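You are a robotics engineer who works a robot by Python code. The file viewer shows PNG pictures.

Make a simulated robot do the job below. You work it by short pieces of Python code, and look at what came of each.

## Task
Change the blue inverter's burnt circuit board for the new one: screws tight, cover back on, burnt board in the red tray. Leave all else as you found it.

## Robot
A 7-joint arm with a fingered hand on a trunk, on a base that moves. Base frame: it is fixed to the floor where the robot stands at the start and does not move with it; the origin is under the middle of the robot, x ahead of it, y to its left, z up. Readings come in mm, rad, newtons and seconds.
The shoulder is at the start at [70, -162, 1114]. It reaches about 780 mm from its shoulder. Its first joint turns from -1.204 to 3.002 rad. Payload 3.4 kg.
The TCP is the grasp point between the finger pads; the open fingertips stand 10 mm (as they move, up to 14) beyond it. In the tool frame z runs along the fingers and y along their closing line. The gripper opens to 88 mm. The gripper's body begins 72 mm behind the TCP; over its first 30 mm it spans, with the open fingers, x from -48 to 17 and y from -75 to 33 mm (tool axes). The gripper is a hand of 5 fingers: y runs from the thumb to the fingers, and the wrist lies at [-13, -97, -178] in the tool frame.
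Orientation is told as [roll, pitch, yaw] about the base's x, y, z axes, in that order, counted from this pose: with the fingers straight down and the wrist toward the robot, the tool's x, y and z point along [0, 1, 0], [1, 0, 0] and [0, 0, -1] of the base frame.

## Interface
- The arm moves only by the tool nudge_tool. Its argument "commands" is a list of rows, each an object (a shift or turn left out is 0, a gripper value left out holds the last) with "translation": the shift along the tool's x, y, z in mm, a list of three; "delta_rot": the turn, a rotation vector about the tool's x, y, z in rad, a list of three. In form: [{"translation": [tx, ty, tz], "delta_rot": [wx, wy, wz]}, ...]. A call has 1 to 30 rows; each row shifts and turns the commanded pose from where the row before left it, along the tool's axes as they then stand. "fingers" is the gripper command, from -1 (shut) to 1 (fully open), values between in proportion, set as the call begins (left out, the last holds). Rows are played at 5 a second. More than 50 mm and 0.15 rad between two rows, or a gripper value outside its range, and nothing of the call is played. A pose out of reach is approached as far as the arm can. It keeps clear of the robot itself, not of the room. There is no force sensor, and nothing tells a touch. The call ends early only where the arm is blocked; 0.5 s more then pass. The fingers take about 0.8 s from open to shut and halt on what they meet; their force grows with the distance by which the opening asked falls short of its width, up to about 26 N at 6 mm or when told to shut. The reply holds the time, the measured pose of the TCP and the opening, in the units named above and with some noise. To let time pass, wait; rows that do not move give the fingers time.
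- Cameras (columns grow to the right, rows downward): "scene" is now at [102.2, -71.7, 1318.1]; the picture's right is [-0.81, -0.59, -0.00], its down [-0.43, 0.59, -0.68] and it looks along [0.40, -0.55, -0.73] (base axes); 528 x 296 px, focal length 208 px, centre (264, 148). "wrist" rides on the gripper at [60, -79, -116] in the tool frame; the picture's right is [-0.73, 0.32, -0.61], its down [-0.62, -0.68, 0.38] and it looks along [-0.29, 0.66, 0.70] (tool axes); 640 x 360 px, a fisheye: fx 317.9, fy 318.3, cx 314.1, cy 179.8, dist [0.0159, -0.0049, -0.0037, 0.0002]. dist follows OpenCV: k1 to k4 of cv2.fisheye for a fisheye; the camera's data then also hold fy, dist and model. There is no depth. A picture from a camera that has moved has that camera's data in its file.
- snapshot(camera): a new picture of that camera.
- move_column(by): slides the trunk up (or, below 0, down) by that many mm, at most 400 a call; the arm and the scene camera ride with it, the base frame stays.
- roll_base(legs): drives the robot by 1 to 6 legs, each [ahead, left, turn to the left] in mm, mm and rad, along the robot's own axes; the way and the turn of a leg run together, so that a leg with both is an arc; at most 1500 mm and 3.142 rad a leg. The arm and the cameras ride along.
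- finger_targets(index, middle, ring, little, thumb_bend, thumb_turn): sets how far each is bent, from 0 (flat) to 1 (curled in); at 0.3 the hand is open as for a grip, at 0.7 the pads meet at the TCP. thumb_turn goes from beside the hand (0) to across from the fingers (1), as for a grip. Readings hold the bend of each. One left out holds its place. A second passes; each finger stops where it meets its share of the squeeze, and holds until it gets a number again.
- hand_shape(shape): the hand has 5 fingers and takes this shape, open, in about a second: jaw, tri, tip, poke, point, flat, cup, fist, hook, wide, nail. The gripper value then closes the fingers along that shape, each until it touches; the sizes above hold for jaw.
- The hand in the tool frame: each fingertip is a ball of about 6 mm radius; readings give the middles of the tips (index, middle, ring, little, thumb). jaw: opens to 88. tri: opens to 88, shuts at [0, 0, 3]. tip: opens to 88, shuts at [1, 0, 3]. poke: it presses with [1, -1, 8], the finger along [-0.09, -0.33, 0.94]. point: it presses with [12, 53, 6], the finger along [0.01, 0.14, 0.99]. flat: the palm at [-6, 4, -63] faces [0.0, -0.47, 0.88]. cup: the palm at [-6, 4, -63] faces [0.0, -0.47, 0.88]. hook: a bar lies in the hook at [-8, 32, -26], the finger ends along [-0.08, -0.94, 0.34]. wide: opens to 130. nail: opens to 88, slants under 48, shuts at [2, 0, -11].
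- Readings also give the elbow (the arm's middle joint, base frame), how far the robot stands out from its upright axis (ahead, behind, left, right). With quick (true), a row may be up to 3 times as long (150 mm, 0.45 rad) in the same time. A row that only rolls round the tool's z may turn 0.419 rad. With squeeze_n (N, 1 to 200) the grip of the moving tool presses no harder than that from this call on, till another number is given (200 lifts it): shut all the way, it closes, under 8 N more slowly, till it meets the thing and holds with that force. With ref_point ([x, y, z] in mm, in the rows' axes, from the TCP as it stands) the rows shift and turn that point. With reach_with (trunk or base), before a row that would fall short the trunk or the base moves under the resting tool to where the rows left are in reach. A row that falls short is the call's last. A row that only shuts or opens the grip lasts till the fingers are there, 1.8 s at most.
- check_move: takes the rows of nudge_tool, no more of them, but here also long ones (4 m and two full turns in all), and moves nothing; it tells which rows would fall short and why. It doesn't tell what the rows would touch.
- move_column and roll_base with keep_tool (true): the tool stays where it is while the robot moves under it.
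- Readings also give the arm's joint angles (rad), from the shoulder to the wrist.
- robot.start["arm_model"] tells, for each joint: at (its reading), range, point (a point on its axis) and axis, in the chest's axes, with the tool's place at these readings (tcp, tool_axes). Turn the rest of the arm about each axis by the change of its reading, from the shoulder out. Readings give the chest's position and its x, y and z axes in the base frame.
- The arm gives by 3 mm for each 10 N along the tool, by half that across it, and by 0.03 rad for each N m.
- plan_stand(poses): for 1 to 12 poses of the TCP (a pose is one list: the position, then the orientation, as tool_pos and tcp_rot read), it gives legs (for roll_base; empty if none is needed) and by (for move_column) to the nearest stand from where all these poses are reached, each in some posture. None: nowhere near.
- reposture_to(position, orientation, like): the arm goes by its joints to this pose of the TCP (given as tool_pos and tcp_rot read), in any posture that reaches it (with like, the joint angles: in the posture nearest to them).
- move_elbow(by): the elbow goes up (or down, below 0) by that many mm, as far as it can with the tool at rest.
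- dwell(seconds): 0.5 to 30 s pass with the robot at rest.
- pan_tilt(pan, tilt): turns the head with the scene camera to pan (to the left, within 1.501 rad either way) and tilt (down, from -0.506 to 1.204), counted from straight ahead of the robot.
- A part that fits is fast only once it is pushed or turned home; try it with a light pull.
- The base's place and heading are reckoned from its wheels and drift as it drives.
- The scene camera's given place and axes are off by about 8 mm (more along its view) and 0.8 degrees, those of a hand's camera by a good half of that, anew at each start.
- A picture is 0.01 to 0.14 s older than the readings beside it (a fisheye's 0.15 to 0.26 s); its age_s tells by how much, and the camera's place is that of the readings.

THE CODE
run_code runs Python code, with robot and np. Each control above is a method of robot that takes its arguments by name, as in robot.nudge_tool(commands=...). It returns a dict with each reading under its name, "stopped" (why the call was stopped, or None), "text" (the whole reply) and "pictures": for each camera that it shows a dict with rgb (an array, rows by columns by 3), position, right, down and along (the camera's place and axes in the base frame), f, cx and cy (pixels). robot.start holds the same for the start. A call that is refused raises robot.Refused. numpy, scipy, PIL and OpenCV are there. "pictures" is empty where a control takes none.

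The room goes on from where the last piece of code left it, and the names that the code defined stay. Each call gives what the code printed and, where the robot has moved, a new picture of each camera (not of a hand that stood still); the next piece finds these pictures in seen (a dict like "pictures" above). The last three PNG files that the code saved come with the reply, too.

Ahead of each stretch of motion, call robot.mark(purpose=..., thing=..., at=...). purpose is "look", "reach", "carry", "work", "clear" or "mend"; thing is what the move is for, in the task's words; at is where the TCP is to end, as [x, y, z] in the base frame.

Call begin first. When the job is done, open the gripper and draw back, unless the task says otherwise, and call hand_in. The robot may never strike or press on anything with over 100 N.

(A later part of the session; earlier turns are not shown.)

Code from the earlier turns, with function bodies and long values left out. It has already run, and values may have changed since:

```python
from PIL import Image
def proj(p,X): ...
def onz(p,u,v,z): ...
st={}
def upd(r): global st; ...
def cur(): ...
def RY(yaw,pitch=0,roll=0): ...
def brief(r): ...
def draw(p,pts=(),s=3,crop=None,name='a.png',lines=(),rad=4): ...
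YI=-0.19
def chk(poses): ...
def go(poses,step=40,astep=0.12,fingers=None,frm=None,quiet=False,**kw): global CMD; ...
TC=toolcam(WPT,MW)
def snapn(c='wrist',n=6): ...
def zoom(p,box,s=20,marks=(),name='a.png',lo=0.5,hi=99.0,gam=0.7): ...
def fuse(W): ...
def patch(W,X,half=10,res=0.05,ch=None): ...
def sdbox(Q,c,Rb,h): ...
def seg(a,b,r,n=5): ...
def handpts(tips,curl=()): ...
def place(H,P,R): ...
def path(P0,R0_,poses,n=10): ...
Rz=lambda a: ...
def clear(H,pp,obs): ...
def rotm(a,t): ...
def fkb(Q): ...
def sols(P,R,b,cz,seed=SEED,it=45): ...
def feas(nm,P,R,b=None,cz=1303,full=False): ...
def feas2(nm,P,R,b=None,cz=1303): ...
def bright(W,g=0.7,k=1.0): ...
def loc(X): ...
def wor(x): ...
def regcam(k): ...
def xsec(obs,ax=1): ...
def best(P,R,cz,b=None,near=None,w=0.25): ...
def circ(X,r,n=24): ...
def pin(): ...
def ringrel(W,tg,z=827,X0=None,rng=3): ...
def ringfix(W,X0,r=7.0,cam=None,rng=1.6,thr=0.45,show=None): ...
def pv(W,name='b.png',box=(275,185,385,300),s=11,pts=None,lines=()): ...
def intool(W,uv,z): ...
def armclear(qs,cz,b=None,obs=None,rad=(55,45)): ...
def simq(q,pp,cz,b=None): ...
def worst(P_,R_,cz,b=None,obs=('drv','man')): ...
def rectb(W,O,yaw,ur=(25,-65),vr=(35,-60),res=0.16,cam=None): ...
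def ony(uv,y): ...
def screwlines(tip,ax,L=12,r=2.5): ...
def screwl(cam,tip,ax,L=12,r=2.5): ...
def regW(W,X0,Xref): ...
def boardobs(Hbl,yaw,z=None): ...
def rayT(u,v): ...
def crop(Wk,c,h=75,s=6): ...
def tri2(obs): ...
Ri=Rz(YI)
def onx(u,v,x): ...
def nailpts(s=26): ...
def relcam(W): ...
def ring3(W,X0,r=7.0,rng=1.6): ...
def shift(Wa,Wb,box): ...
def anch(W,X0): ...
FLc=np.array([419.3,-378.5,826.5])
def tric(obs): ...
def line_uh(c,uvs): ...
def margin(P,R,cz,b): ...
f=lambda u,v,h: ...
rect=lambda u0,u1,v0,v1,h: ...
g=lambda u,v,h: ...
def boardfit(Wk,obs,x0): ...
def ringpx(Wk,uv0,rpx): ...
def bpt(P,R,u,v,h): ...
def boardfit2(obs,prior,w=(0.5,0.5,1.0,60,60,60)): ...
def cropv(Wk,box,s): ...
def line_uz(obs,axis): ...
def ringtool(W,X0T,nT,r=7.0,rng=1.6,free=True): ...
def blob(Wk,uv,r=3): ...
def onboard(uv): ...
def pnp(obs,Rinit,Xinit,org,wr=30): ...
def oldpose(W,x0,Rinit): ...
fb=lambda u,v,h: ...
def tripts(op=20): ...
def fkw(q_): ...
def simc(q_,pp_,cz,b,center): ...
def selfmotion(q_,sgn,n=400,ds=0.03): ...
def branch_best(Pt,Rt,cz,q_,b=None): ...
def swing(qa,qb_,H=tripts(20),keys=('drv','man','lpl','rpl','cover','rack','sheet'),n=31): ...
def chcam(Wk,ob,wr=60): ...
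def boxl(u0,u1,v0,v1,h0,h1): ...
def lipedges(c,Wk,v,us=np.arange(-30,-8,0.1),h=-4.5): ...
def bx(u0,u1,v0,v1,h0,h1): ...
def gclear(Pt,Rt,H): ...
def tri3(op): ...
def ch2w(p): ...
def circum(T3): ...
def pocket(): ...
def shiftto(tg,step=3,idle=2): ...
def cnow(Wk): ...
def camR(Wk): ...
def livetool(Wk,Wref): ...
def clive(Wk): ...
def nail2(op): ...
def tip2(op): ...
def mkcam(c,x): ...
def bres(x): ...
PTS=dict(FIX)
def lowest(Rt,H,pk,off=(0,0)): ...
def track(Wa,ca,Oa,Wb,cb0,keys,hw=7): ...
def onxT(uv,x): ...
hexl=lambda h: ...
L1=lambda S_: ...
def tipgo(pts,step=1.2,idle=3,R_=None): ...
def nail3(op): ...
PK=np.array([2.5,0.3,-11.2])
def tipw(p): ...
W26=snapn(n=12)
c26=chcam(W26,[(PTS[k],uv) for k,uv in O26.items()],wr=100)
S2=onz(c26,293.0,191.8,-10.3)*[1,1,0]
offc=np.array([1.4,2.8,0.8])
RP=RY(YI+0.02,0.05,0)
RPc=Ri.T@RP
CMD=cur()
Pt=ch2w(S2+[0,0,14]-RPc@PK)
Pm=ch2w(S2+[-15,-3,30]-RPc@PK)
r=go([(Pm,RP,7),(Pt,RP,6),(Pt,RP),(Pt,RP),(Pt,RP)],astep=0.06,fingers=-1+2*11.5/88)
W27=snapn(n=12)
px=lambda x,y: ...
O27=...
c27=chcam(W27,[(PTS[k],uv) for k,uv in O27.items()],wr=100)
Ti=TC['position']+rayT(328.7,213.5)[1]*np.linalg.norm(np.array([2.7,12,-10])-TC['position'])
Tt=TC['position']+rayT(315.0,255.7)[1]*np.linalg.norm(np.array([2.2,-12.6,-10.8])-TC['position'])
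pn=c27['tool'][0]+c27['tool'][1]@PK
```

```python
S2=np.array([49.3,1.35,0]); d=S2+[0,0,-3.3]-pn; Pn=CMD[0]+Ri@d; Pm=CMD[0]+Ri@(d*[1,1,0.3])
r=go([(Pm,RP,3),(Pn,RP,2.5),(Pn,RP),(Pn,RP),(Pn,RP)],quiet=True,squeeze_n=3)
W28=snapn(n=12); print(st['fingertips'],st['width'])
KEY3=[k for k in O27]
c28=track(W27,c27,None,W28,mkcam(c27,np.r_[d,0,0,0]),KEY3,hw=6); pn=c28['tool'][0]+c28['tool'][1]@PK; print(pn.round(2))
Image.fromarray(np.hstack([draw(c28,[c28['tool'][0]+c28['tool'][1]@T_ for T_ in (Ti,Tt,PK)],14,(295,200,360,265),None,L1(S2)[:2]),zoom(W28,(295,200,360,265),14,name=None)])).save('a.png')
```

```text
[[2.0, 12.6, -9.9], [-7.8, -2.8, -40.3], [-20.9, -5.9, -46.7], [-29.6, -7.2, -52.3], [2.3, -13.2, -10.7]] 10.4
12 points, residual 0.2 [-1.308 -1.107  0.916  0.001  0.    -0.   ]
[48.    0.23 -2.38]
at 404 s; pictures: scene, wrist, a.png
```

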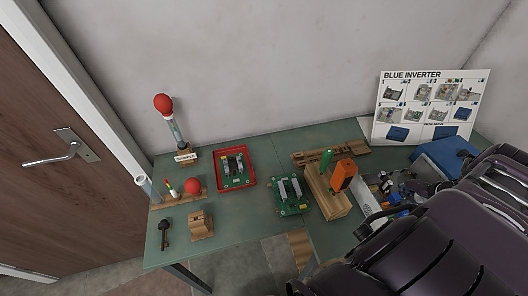

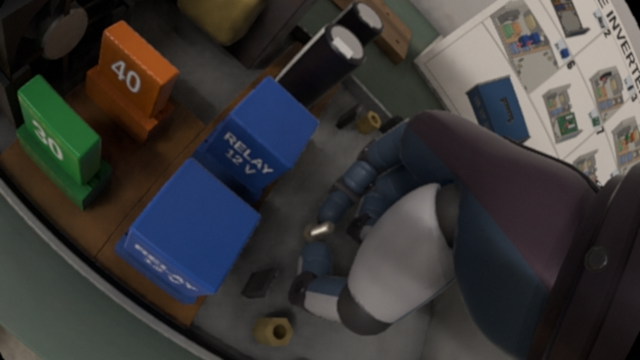

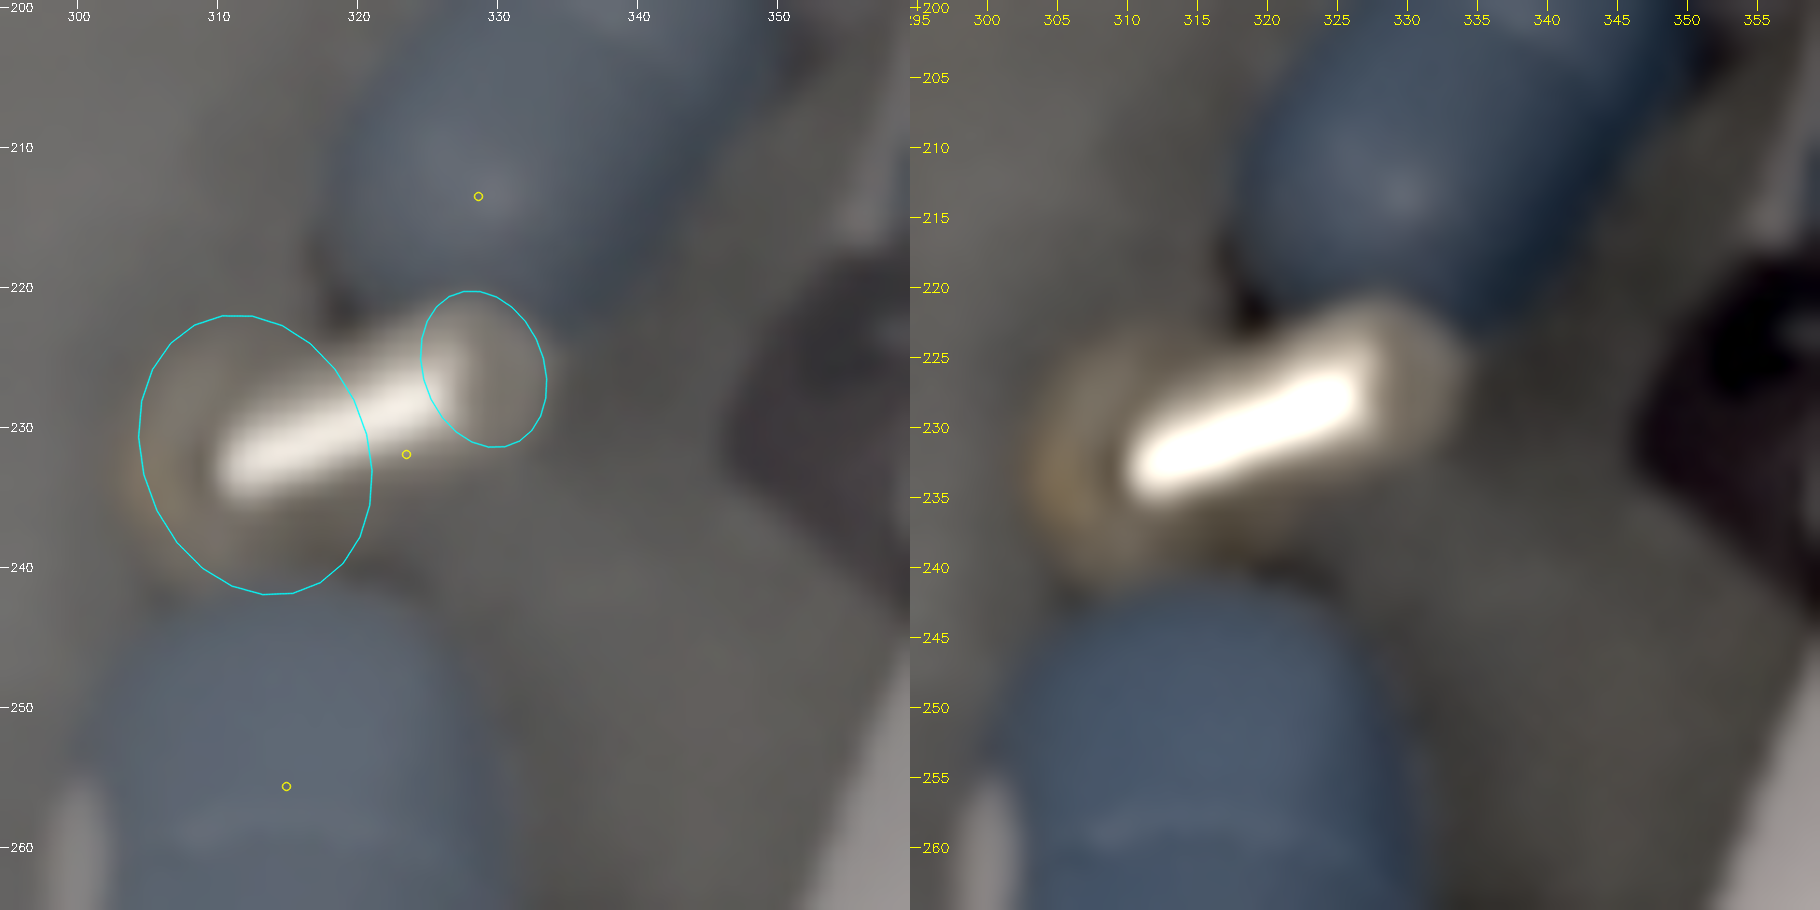

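```python
d=np.array([1.2,1.1,-1.2]); Pn=CMD[0]+Ri@d
r=go([(Pn,RP,1.2),(Pn,RP),(Pn,RP),(Pn,RP)],quiet=True)
W29=snapn(n=12)
c29=track(W28,c28,None,W29,mkcam(c28,np.r_[d,0,0,0]),KEY3,hw=6); pn=c29['tool'][0]+c29['tool'][1]@PK; print(pn.round(2))
Image.fromarray(np.hstack([draw(c29,[c29['tool'][0]+c29['tool'][1]@T_ for T_ in (Ti,Tt,PK)],14,(295,200,360,265),None,L1(S2)[:2]),zoom(W29,(295,200,360,265),14,name=None)])).save('a.png')
```

```text
13 points, residual 0.13 [ 0.083  0.41  -1.048  0.001 -0.001  0.   ]
[49.26  1.73 -4.63]
at 405 s; pictures: scene, wrist, a.png
```

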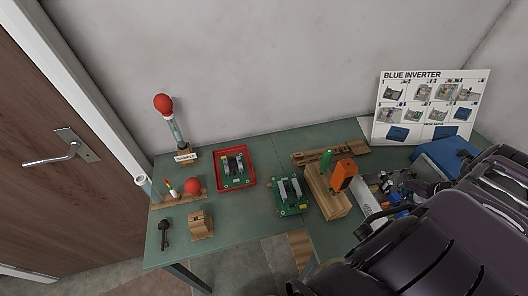

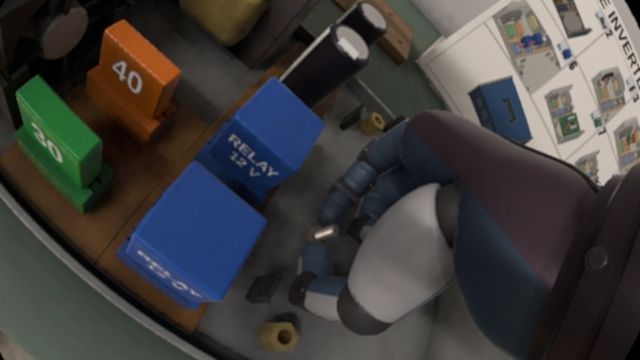

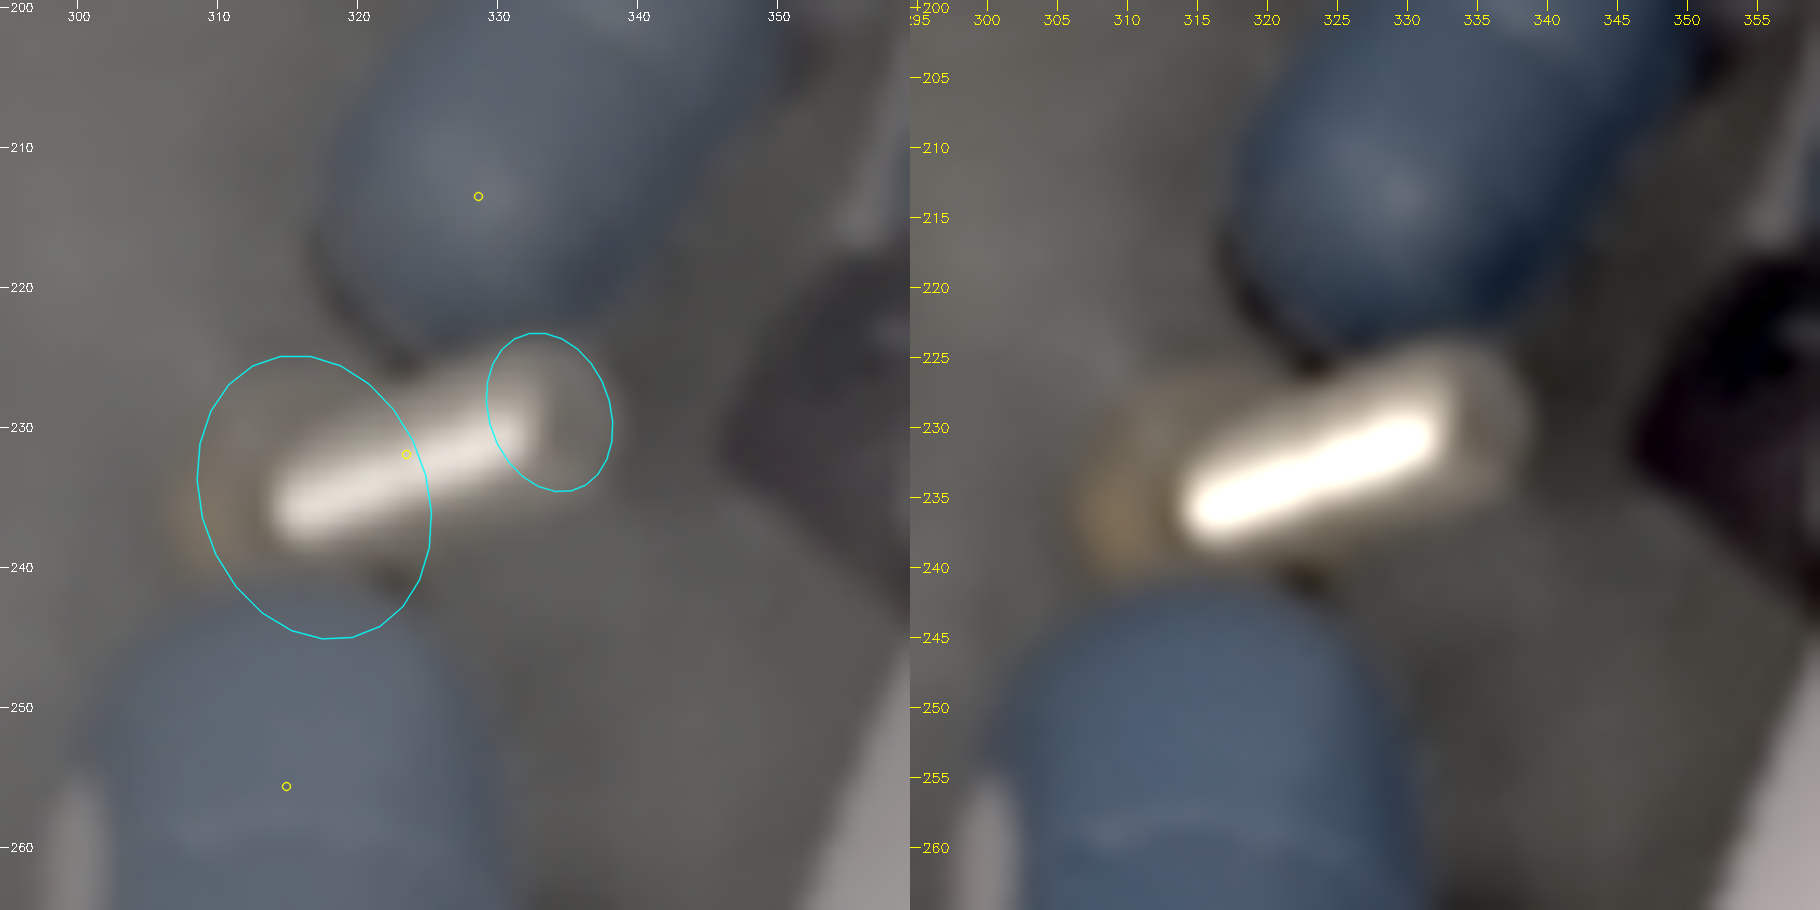

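```python
r=go([(Pn,RP)]*5,quiet=True,fingers=-0.955,squeeze_n=3); print(st['fingertips'],st['width'],st['time_s'])
W30=snapn(n=8)
robot.mark(purpose='mend',thing='fallen screw',at=[640,105,800])
Pn=CMD[0]+[0,0,12]
r=go([(Pn,RP,4),(Pn,RP),(Pn,RP)],quiet=True); print(st['fingertips'],st['width'],st['time_s'])
W31=snapn(n=8)
Image.fromarray(np.hstack([zoom(Wk,(295,200,360,265),14,name=None) for Wk in (W30,W31)])).save('a.png')
```

```text
[[3.7, 6.2, -10.5], [-7.0, -3.0, -43.2], [-22.1, -5.0, -51.1], [-29.9, -6.2, -56.5], [3.0, -6.7, -11.3]] 2.6 407.5
[[2.8, 7.1, -11.4], [-7.3, -3.2, -40.5], [-21.4, -5.9, -48.1], [-30.9, -8.3, -53.6], [1.9, -7.9, -12.0]] 2.5 409.0
at 409 s; pictures: scene, wrist, a.png
```

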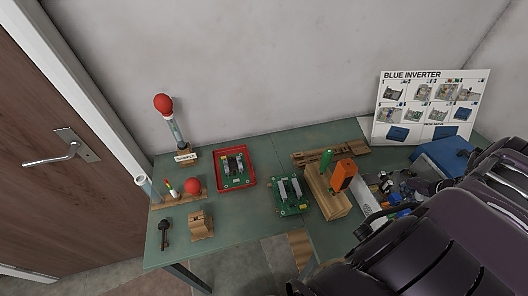

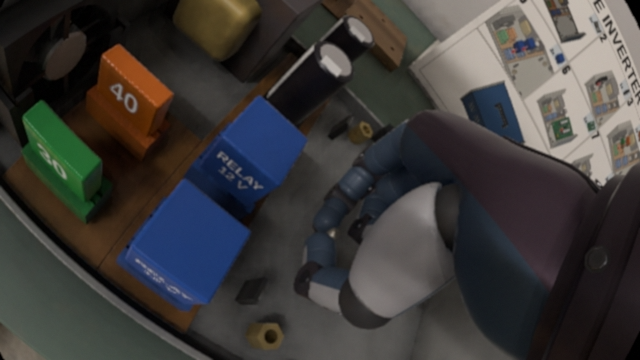

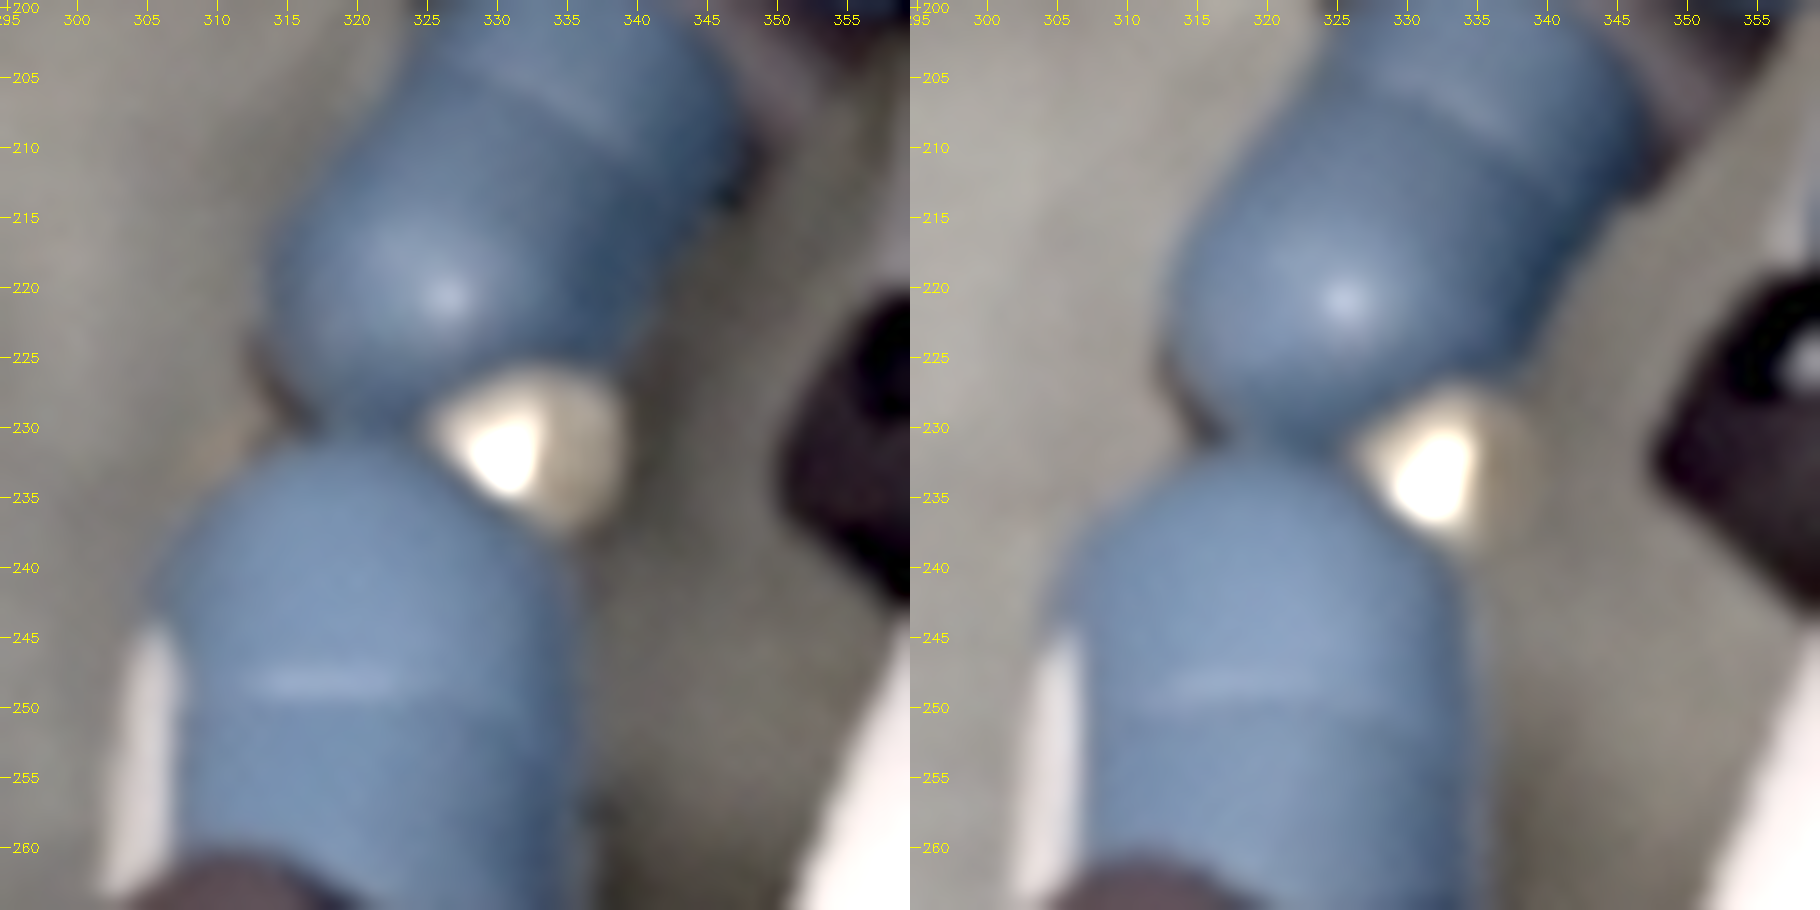

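```python
W32=snapn(n=12)
Image.fromarray(np.hstack([zoom(Wk,(300,210,350,255),13,name=None) for Wk in (W30,W31,W32)])).save('a.png')
print(shift(W31,W32,(326,226,342,240)))
for X in ([2.4,-0.5,-11.5],[2.4,-0.5,-18],[1.4,-0.5,-18],[2.4,-0.5,-6],[2.4,-0.5,-2.3]): print(X,proj(TC,X).round(1))
print(st['fingertips'],[proj(TC,st['fingertips'][i]).round(1) for i in (0,4)])
```

```text
[ 0.   -0.01]
[2.4, -0.5, -11.5] [323.6 233.3]
[2.4, -0.5, -18] [333.2 229.4]
[1.4, -0.5, -18] [334.8 230.7]
[2.4, -0.5, -6] [315.9 236.5]
[2.4, -0.5, -2.3] [311.  238.5]
[[2.8, 7.1, -11.4], [-7.3, -3.2, -40.5], [-21.4, -5.9, -48.1], [-30.9, -8.3, -53.6], [1.9, -7.9, -12.0]] [array([327.9, 219.8]), array([319.8, 247.2])]
at 409 s; pictures: a.png
```

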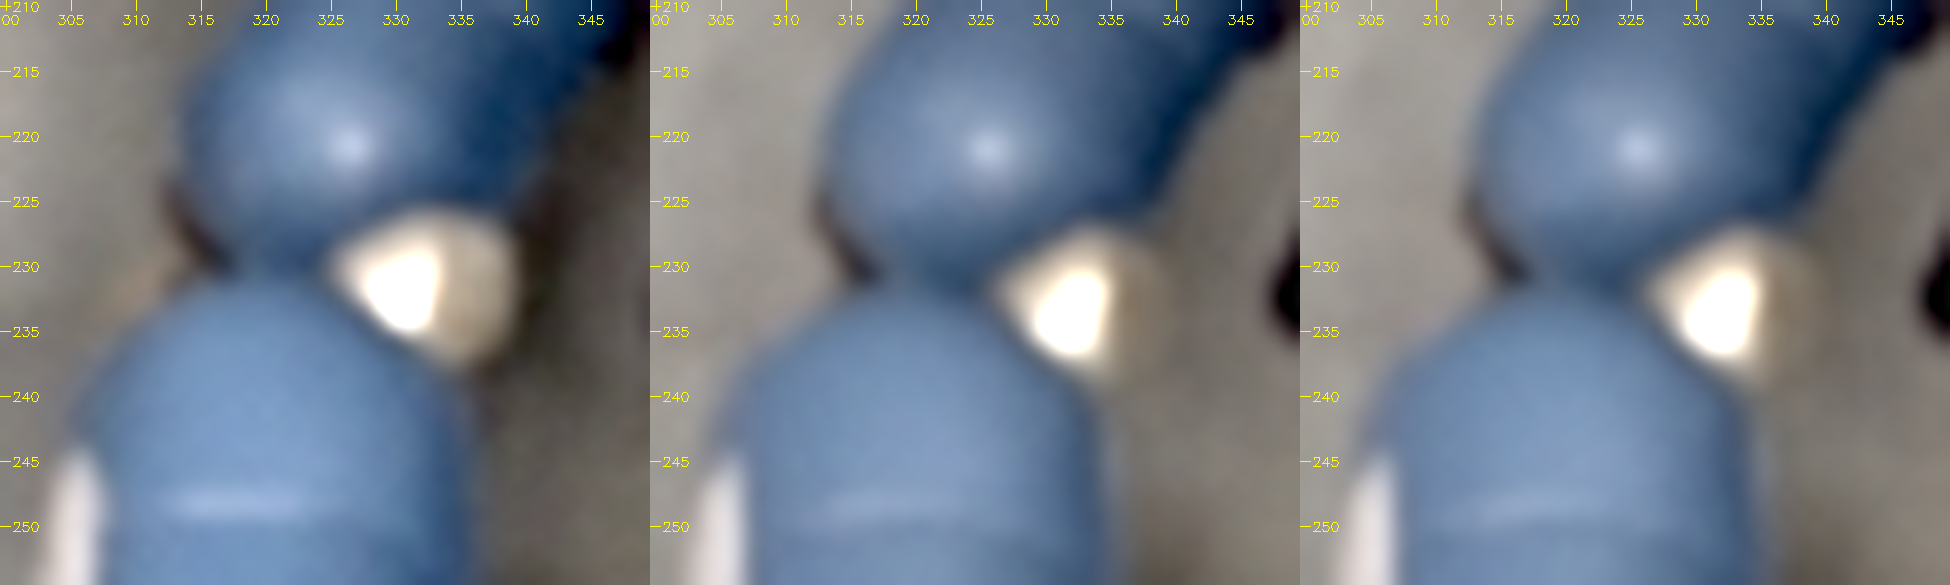

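```python
robot.mark(purpose='mend',thing='fallen screw',at=(CMD[0]+Ri@[14,-22,-12]).round().tolist())
Pa=CMD[0]+Ri@[14,-22,-7]; Pn=CMD[0]+Ri@[14,-22,-11.8]
r=go([(Pa,RP,9.5),(Pn,RP,2.5),(Pn,RP)],quiet=True); print(st['width'])
r=go([(Pn,RP)]*4,quiet=True,fingers=-1+2*11/88); print(st['fingertips'],st['width'],st['time_s'])
W33=snapn(n=12)
c33=track(W29,c29,None,W33,mkcam(c29,np.r_[14,-22,0,0,0,0]),KEY3,hw=6); pn=c33['tool'][0]+c33['tool'][1]@PK; print(pn.round(2))
zoom(W33,(295,200,360,265),14,name='a.png')
```

```text
3.3
[[1.8, 11.2, -10.1], [-8.4, -3.0, -39.7], [-20.6, -6.2, -46.3], [-30.5, -7.0, -51.9], [1.1, -13.9, -12.1]] 10.7 412.3
4 points, residual 0.15 [-0.119 -0.46   0.744 -0.001  0.001  0.003]
[ 63.15 -20.71  -3.89]
at 412 s; pictures: scene, wrist, a.png
```

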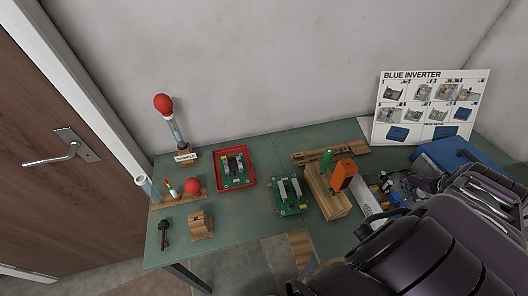

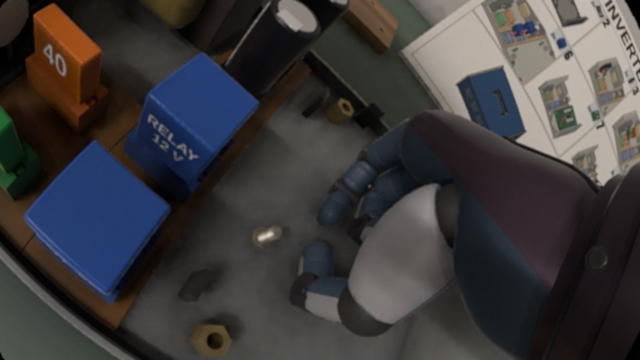

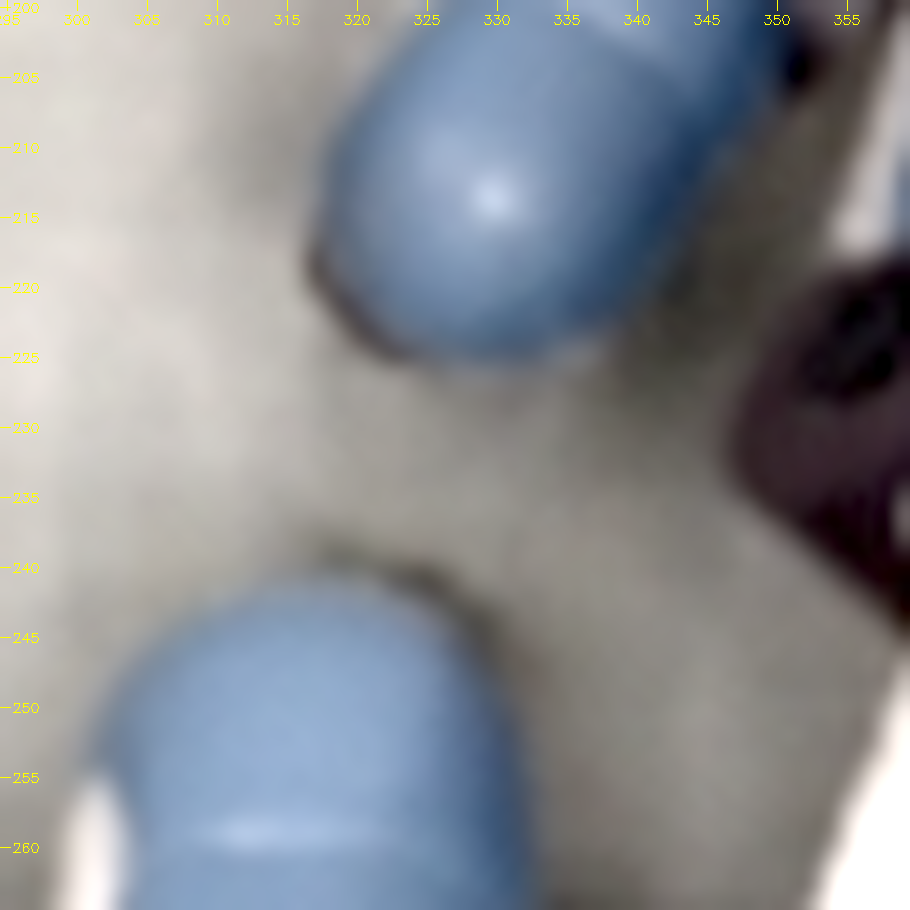

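```python
zoom(W33,(245,215,290,255),20,name='b.png')
draw(dict(W33,rgb=bright(W33,0.7)['rgb']),[],4,(0,0,400,360),'a.png')
```

```text
at 412 s; pictures: b.png, a.png
```

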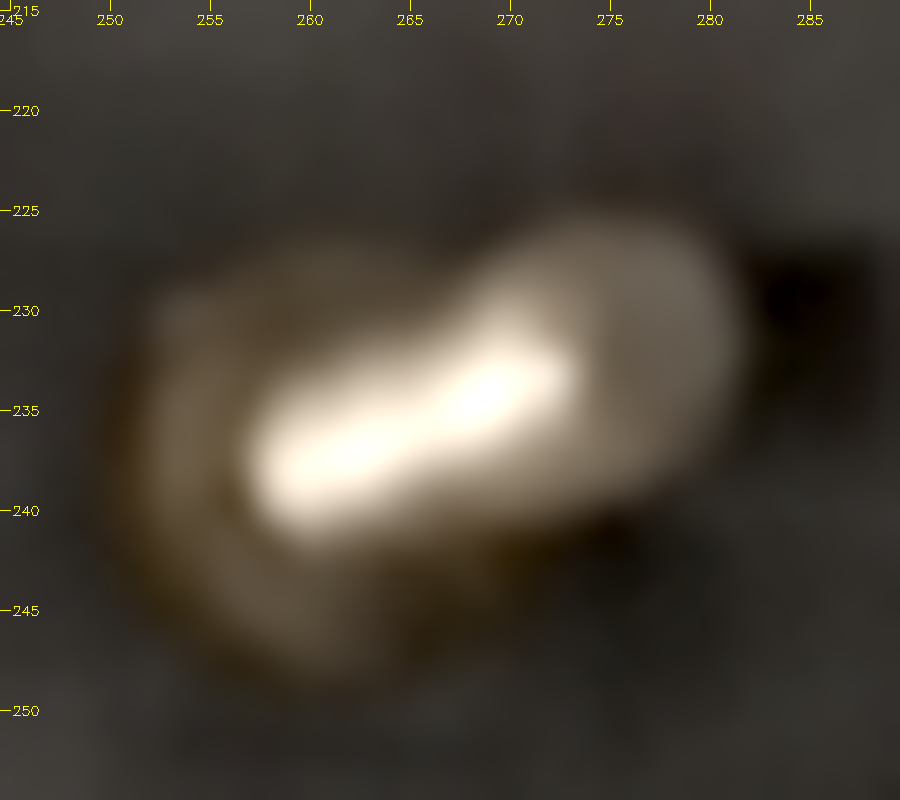

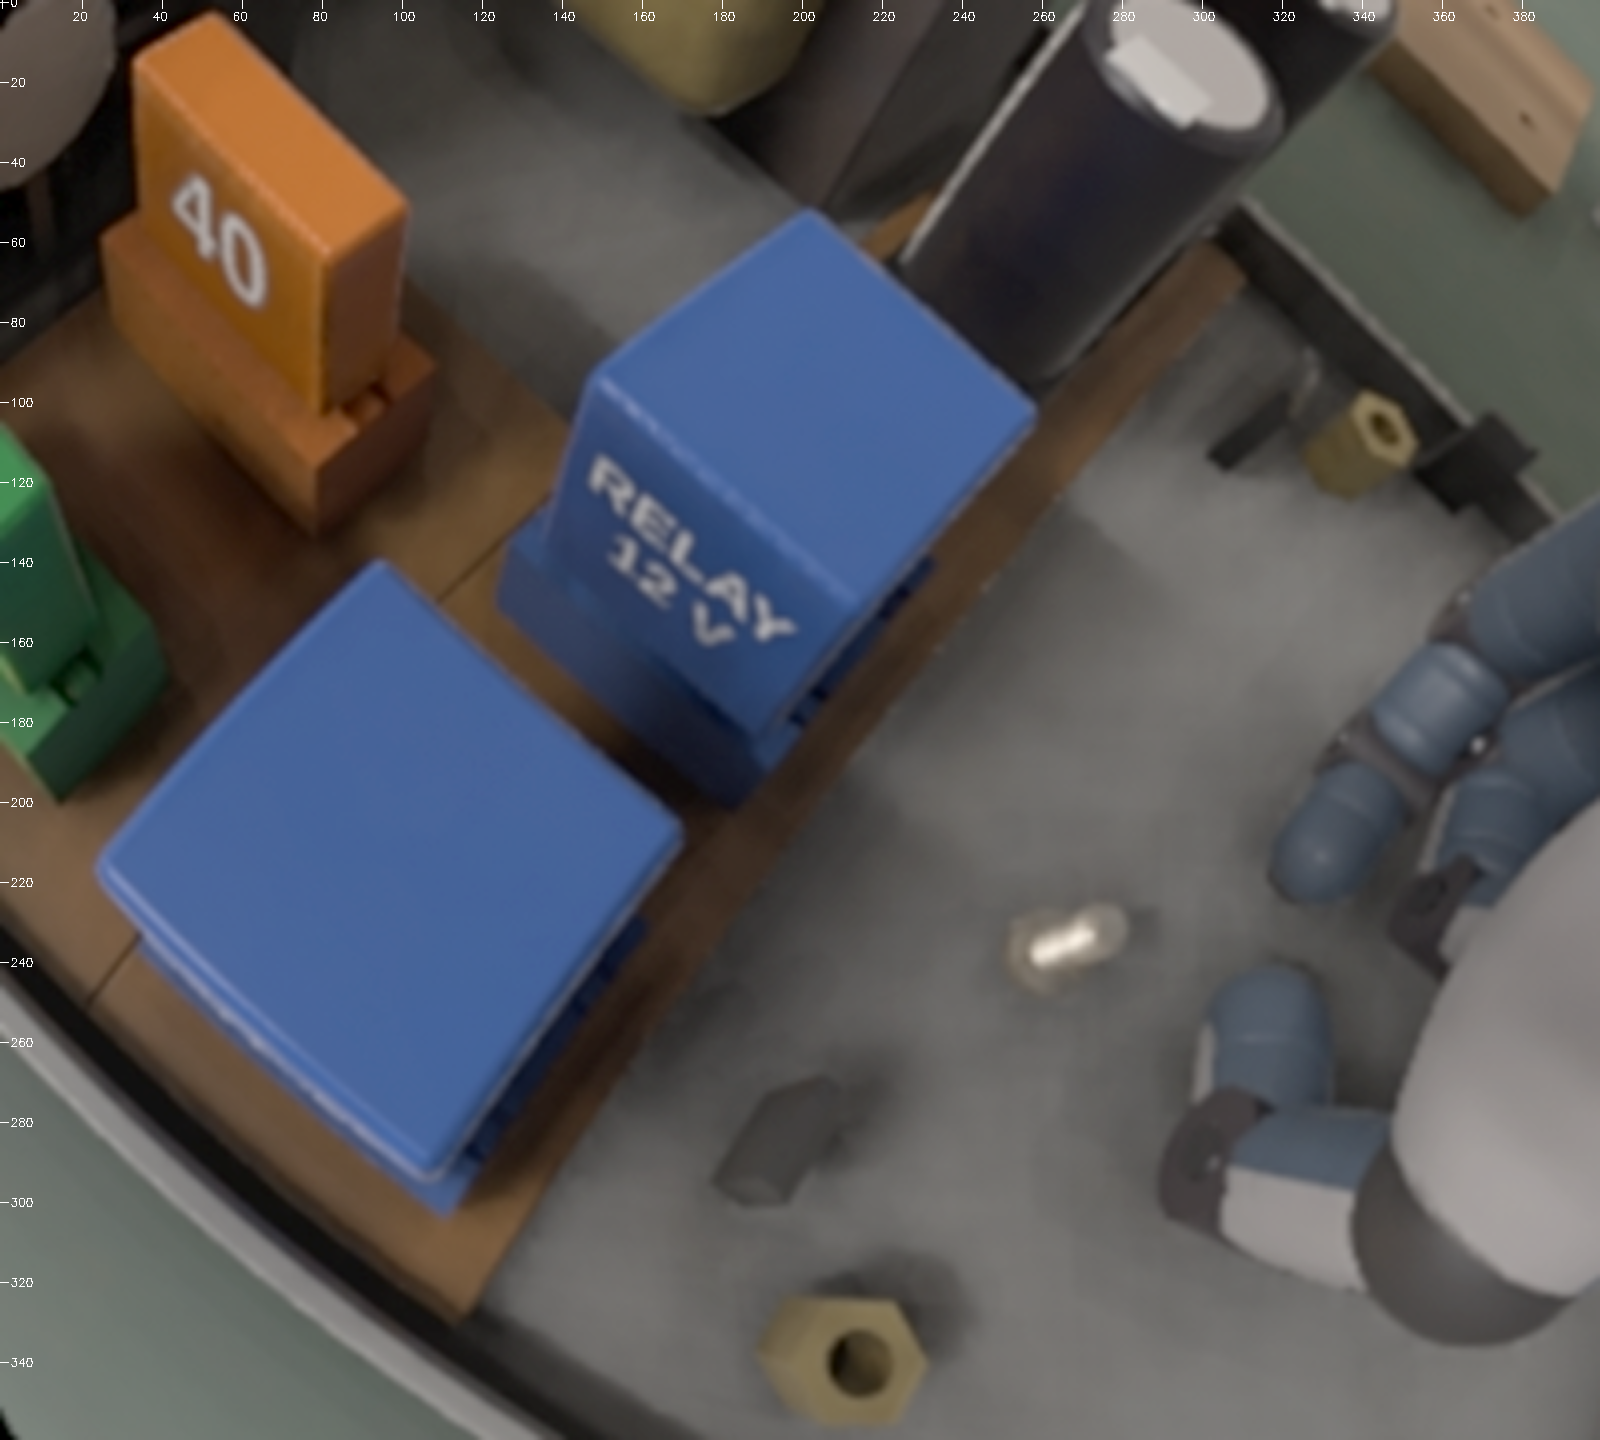

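```python
px=lambda x,y:(0+x/4-0.375,0+y/4-0.375)
O33={'oL':px(210,8),'oR':px(412,206),'r2L':px(809,205),'r2R':px(1041,410),'r1L':px(379,556),'RA':px(688,835),'RB':px(430,1183),'BL':px(1384,428),'FL':px(860,1363),'wR':px(462,1323)}
c33=chcam(W33,[(PTS[k],uv) for k,uv in O33.items()],wr=100)
print('head',onz(c33,261.8,237.0,-10.1).round(1),'tip',onz(c33,275.6,231.8,2.1).round(1)); pn=c33['tool'][0]+c33['tool'][1]@PK; print(pn.round(1))
S2=(onz(c33,261.8,237.0,-10.1)+onz(c33,275.6,231.8,2.1))/2*[1,1,0]; qn=np.array(st['joint angles']); cz=st['chest position'][2]
for psi in (-0.1,0.0,0.15,0.3,0.45):
    Rt=RY(psi,0.03,-0.15); pk=S2+[0,6.5,-7.3]; d=gclear(pk-Rt@PK,Rt,nail3(13)); m_,qe,_=branch_best(ch2w(pk-Rt@PK),Ri@Rt,cz,qn)
    Rt=RY(psi,0.03,0); m2,qe2,_=branch_best(ch2w(S2+[0,-9,-2]-Rt@PK),Ri@Rt,cz,qn)
    print(psi,{k:float(round(v,1)) for k,v in d.items() if v<8},m_,qe.round(2),'push',m2,qe2.round(2))
```

```text
tool in chassis [ 62.4 -22.9 -15.6] by reading [ 60.2 -25.7 -14.4] rot [-0.008 -0.004  0.002] [-0.5 -0.8 -0.9 -1.1 -1.5 -0.5 -0.9  1.3  2.3  1.2  0.2 -0.8 -0.3 -0.5  1.   0.7  0.4 -0.1 -0.2  0.6 -0.8 -0.4  0.2]
head [ 45.8   1.2 -10.1] tip [45.2  1.3  2.1]
[ 63.3 -20.4  -4.5]
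-0.1 {'guide': -6.9, 'relay': 6.7, 'post': 4.1} 0.95 [-0.19  1.45 -1.34  1.06  1.57  0.46  0.44] push 0.74 [ 0.03  1.36 -1.7   0.77  1.23  0.67  1.02]
0.0 {'guide': -3.8, 'post': 2.2} 0.91 [-0.23  1.43 -1.29  1.    1.39  0.51  0.53] push 0.63 [ 0.1   1.32 -1.84  0.67  1.2   0.78  1.04]
0.15 {'guide': 1.1, 'post': 0.6} 0.83 [-0.31  1.39 -1.18  0.9   1.12  0.58  0.65] push 0.39 [ 0.15  1.2  -2.16  0.42  1.32  0.98  1.1 ]
0.3 {'guide': 6.0, 'wood': 7.2, 'relay2': 4.4, 'post': 1.1} 0.73 [-0.35  1.34 -1.08  0.77  0.85  0.68  0.74] push -0.25 [-0.18  0.96 -2.16 -0.21  1.41  1.18  1.39]
0.45 {'wood': 4.7, 'relay2': 0.3, 'sock2': 5.0, 'post': 3.6} 0.56 [-0.15  1.28 -1.35  0.6   0.8   0.85  0.75] push 0.19 [ 0.09  1.13 -2.28  0.22  1.35  1.17  1.02]
at 412 s; pictures: none, as the robot has not moved
```

```python
offc=c33['tool'][0]-Ri.T@(W33['tcp'][0]-FLc)
RP=RY(YI-0.12,0.0,-0.03); RPc=Ri.T@RP; PK=np.array([-1.9,1.0,3.3])
dcm=Ri.T@(CMD[0]-FLc)-c33['tool'][0]; print(dcm)
cw=lambda p:FLc+Ri@(np.array(p,float)+dcm)
Pt=cw(S2+[0,0,15]-RPc@PK)
robot.mark(purpose='mend',thing='fallen screw',at=(Pt-[0,0,19]).round().tolist())
r=go([(CMD[0]+Ri@[-3,4,22],RP,11),(Pt,RP,9)],astep=0.06,quiet=True,squeeze_n=200)
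upd(robot.hand_shape(shape='tri'))
upd(robot.finger_targets(index=0.68,middle=0.682,thumb_bend=0.68)); upd(robot.dwell(seconds=0.5))
ft=np.array(st['fingertips']); print(ft.tolist(),st['bend'],st['width'],circum(ft[[0,1,4]]))
W34=snapn(n=12); pv(W34,'a.png',box=(255,195,355,285),s=11)
draw(dict(W34,rgb=bright(W34,0.7)['rgb']),[],4,(0,45,400,360),'b.png')
```

```text
[-2.024 -3.303  0.757]
[[4.3, 7.6, 2.6], [-8.7, 8.1, 3.2], [-20.6, -6.2, -46.3], [-30.5, -7.0, -51.9], [5.1, -10.2, 3.4]] [0.68, 0.68, 0.95, 0.96, 0.68, 0.98] 3.1 (array([-2.564, -1.626,  3.067]), np.float64(11.499968488117426))
at 418 s; pictures: scene, wrist, a.png, b.png
```

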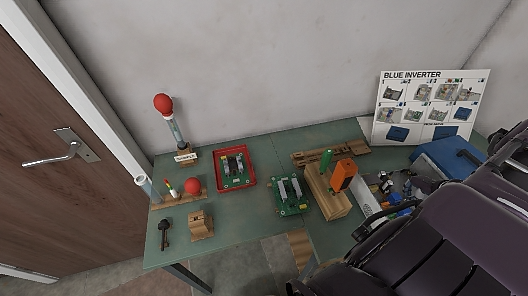

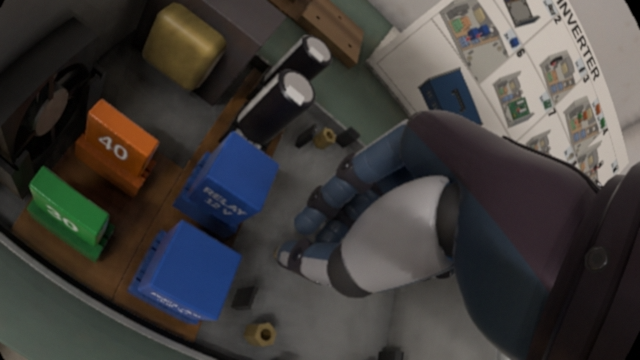

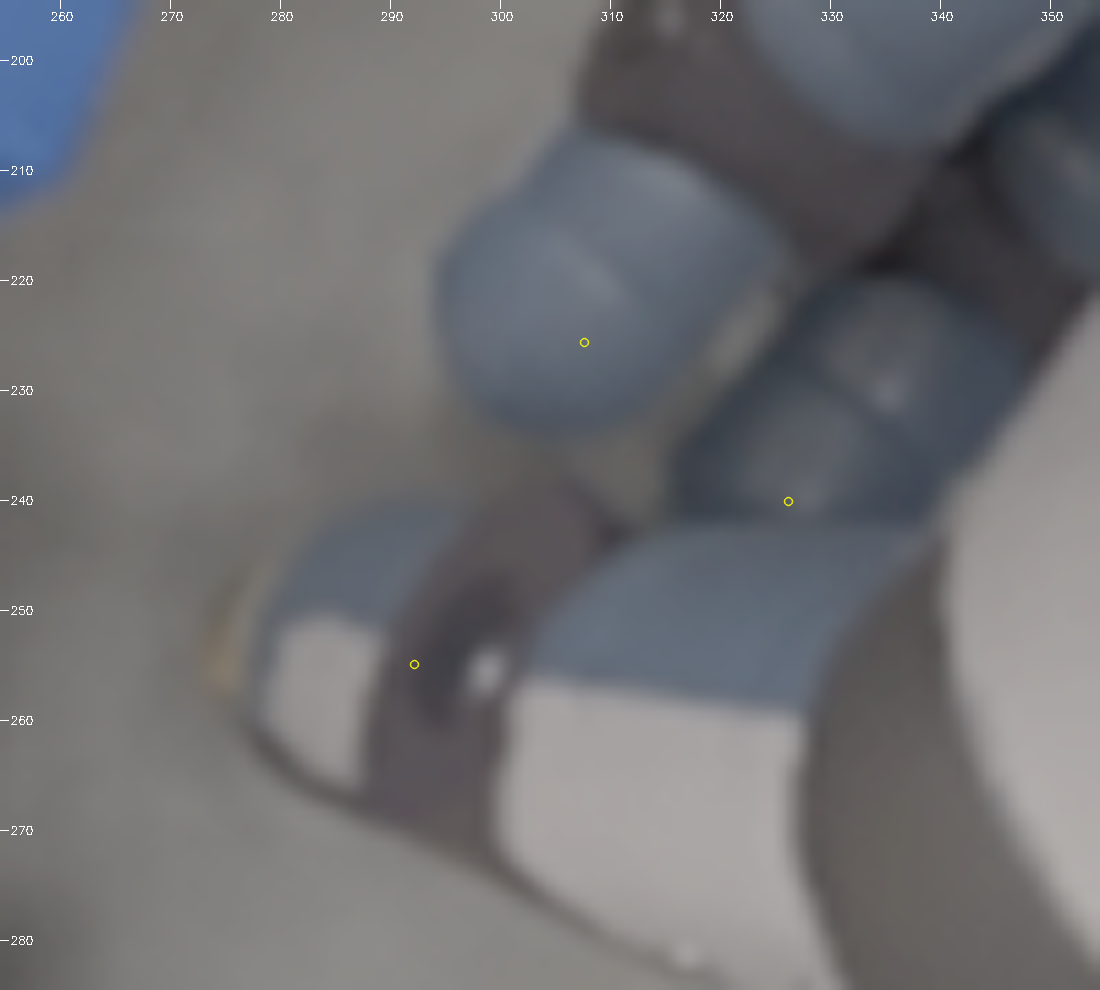

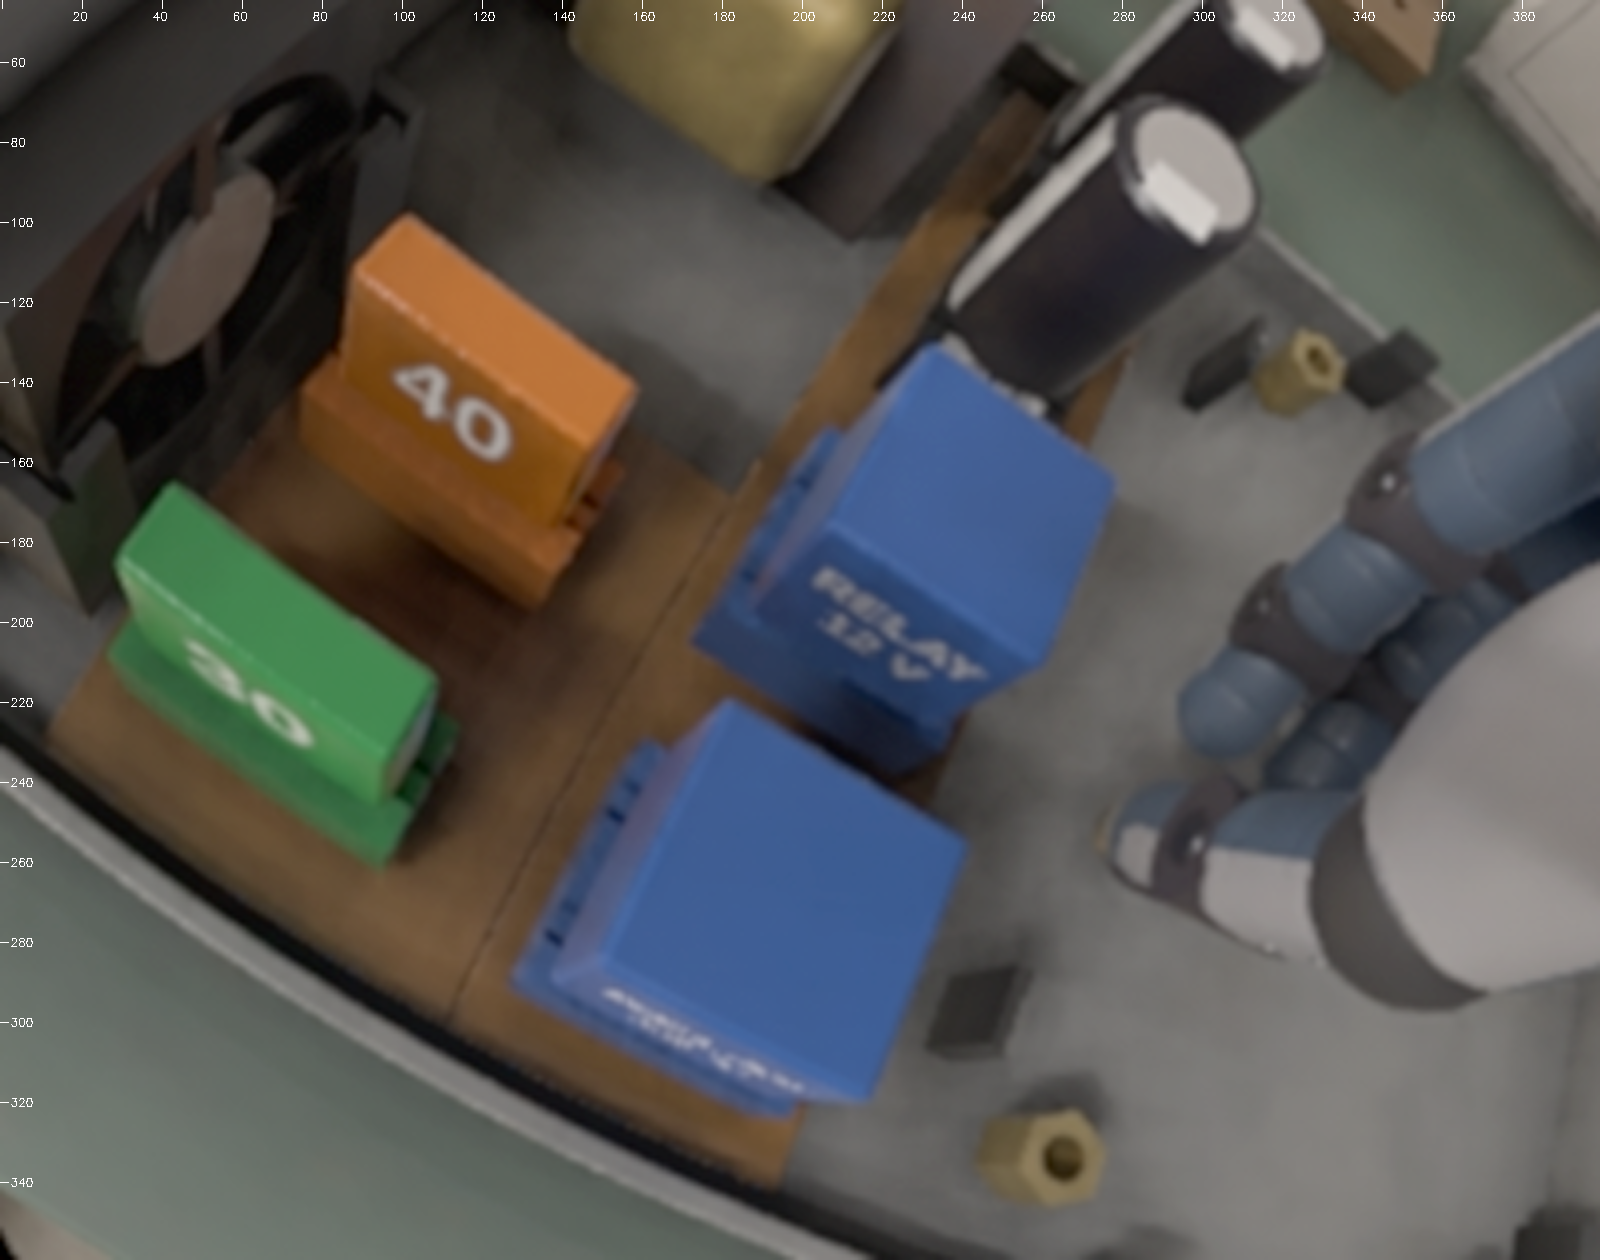

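```python
upd(robot.finger_targets(thumb_turn=1.0,thumb_bend=0.678))
ft=np.array(st['fingertips']); print(ft.tolist(),st['bend'],st['width'],circum(ft[[0,1,4]]))
px=lambda x,y:(0+x/4-0.375,45+y/4-0.375)
O34={'oL':px(409,210),'oR':px(641,386),'gR':px(439,680),'r2L':px(927,341),'r2R':px(1119,480),'r2N':px(1045,664),'r1L':px(725,695),'RA':px(971,844),'RB':px(870,1103),'sk':px(509,977),'BL':px(1319,359),'FL':px(1064,1158),'wR':px(780,1188),'wL':px(45,741)}
c34=chcam(W34,[(PTS[k],uv) for k,uv in O34.items()],wr=100)
W35=snapn(n=12); c35=dict(c34,rgb=bright(W35,0.55)['rgb'])
PK=circum(ft[[0,1,4]])[0]; pn=c34['tool'][0]+c34['tool'][1]@PK; print(PK,pn.round(1),S2)
Image.fromarray(np.hstack([draw(c35,[c34['tool'][0]+c34['tool'][1]@T_ for T_ in (ft[0],ft[1],ft[4])],12,(262,200,345,280),None,L1(S2)[:2]),zoom(W35,(262,200,345,280),12,name=None)])).save('a.png')
```

```text
[[4.3, 7.6, 2.6], [-8.7, 8.1, 3.2], [-20.6, -6.2, -46.3], [-30.5, -7.0, -51.9], [0.0, -10.1, 2.6]] [0.68, 0.68, 0.95, 0.96, 0.68, 1.0] 3.8 (array([-2.506, -0.119,  2.8  ]), np.float64(10.291142123393143))
tool in chassis [44.5  3.1 19.2] by reading [42.4  1.1 19.6] rot [-0.009 -0.002 -0.   ] [-1.4  0.4 -0.6 -0.1  0.3 -0.6  1.  -0.1  0.1  0.3 -0.2  0.5  1.8 -0.2  0.3 -0.9 -0.6 -0.3 -0.   1.5  0.4  0.7 -0.1 -0.8 -1.1 -0.2 -0.   0.3 -0.9 -0.2 -0. ]
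[-2.506 -0.119  2.8  ] [44.   0.5 16.5] [45.49   1.283 -0.   ]
at 419 s; pictures: scene, wrist, a.png
```

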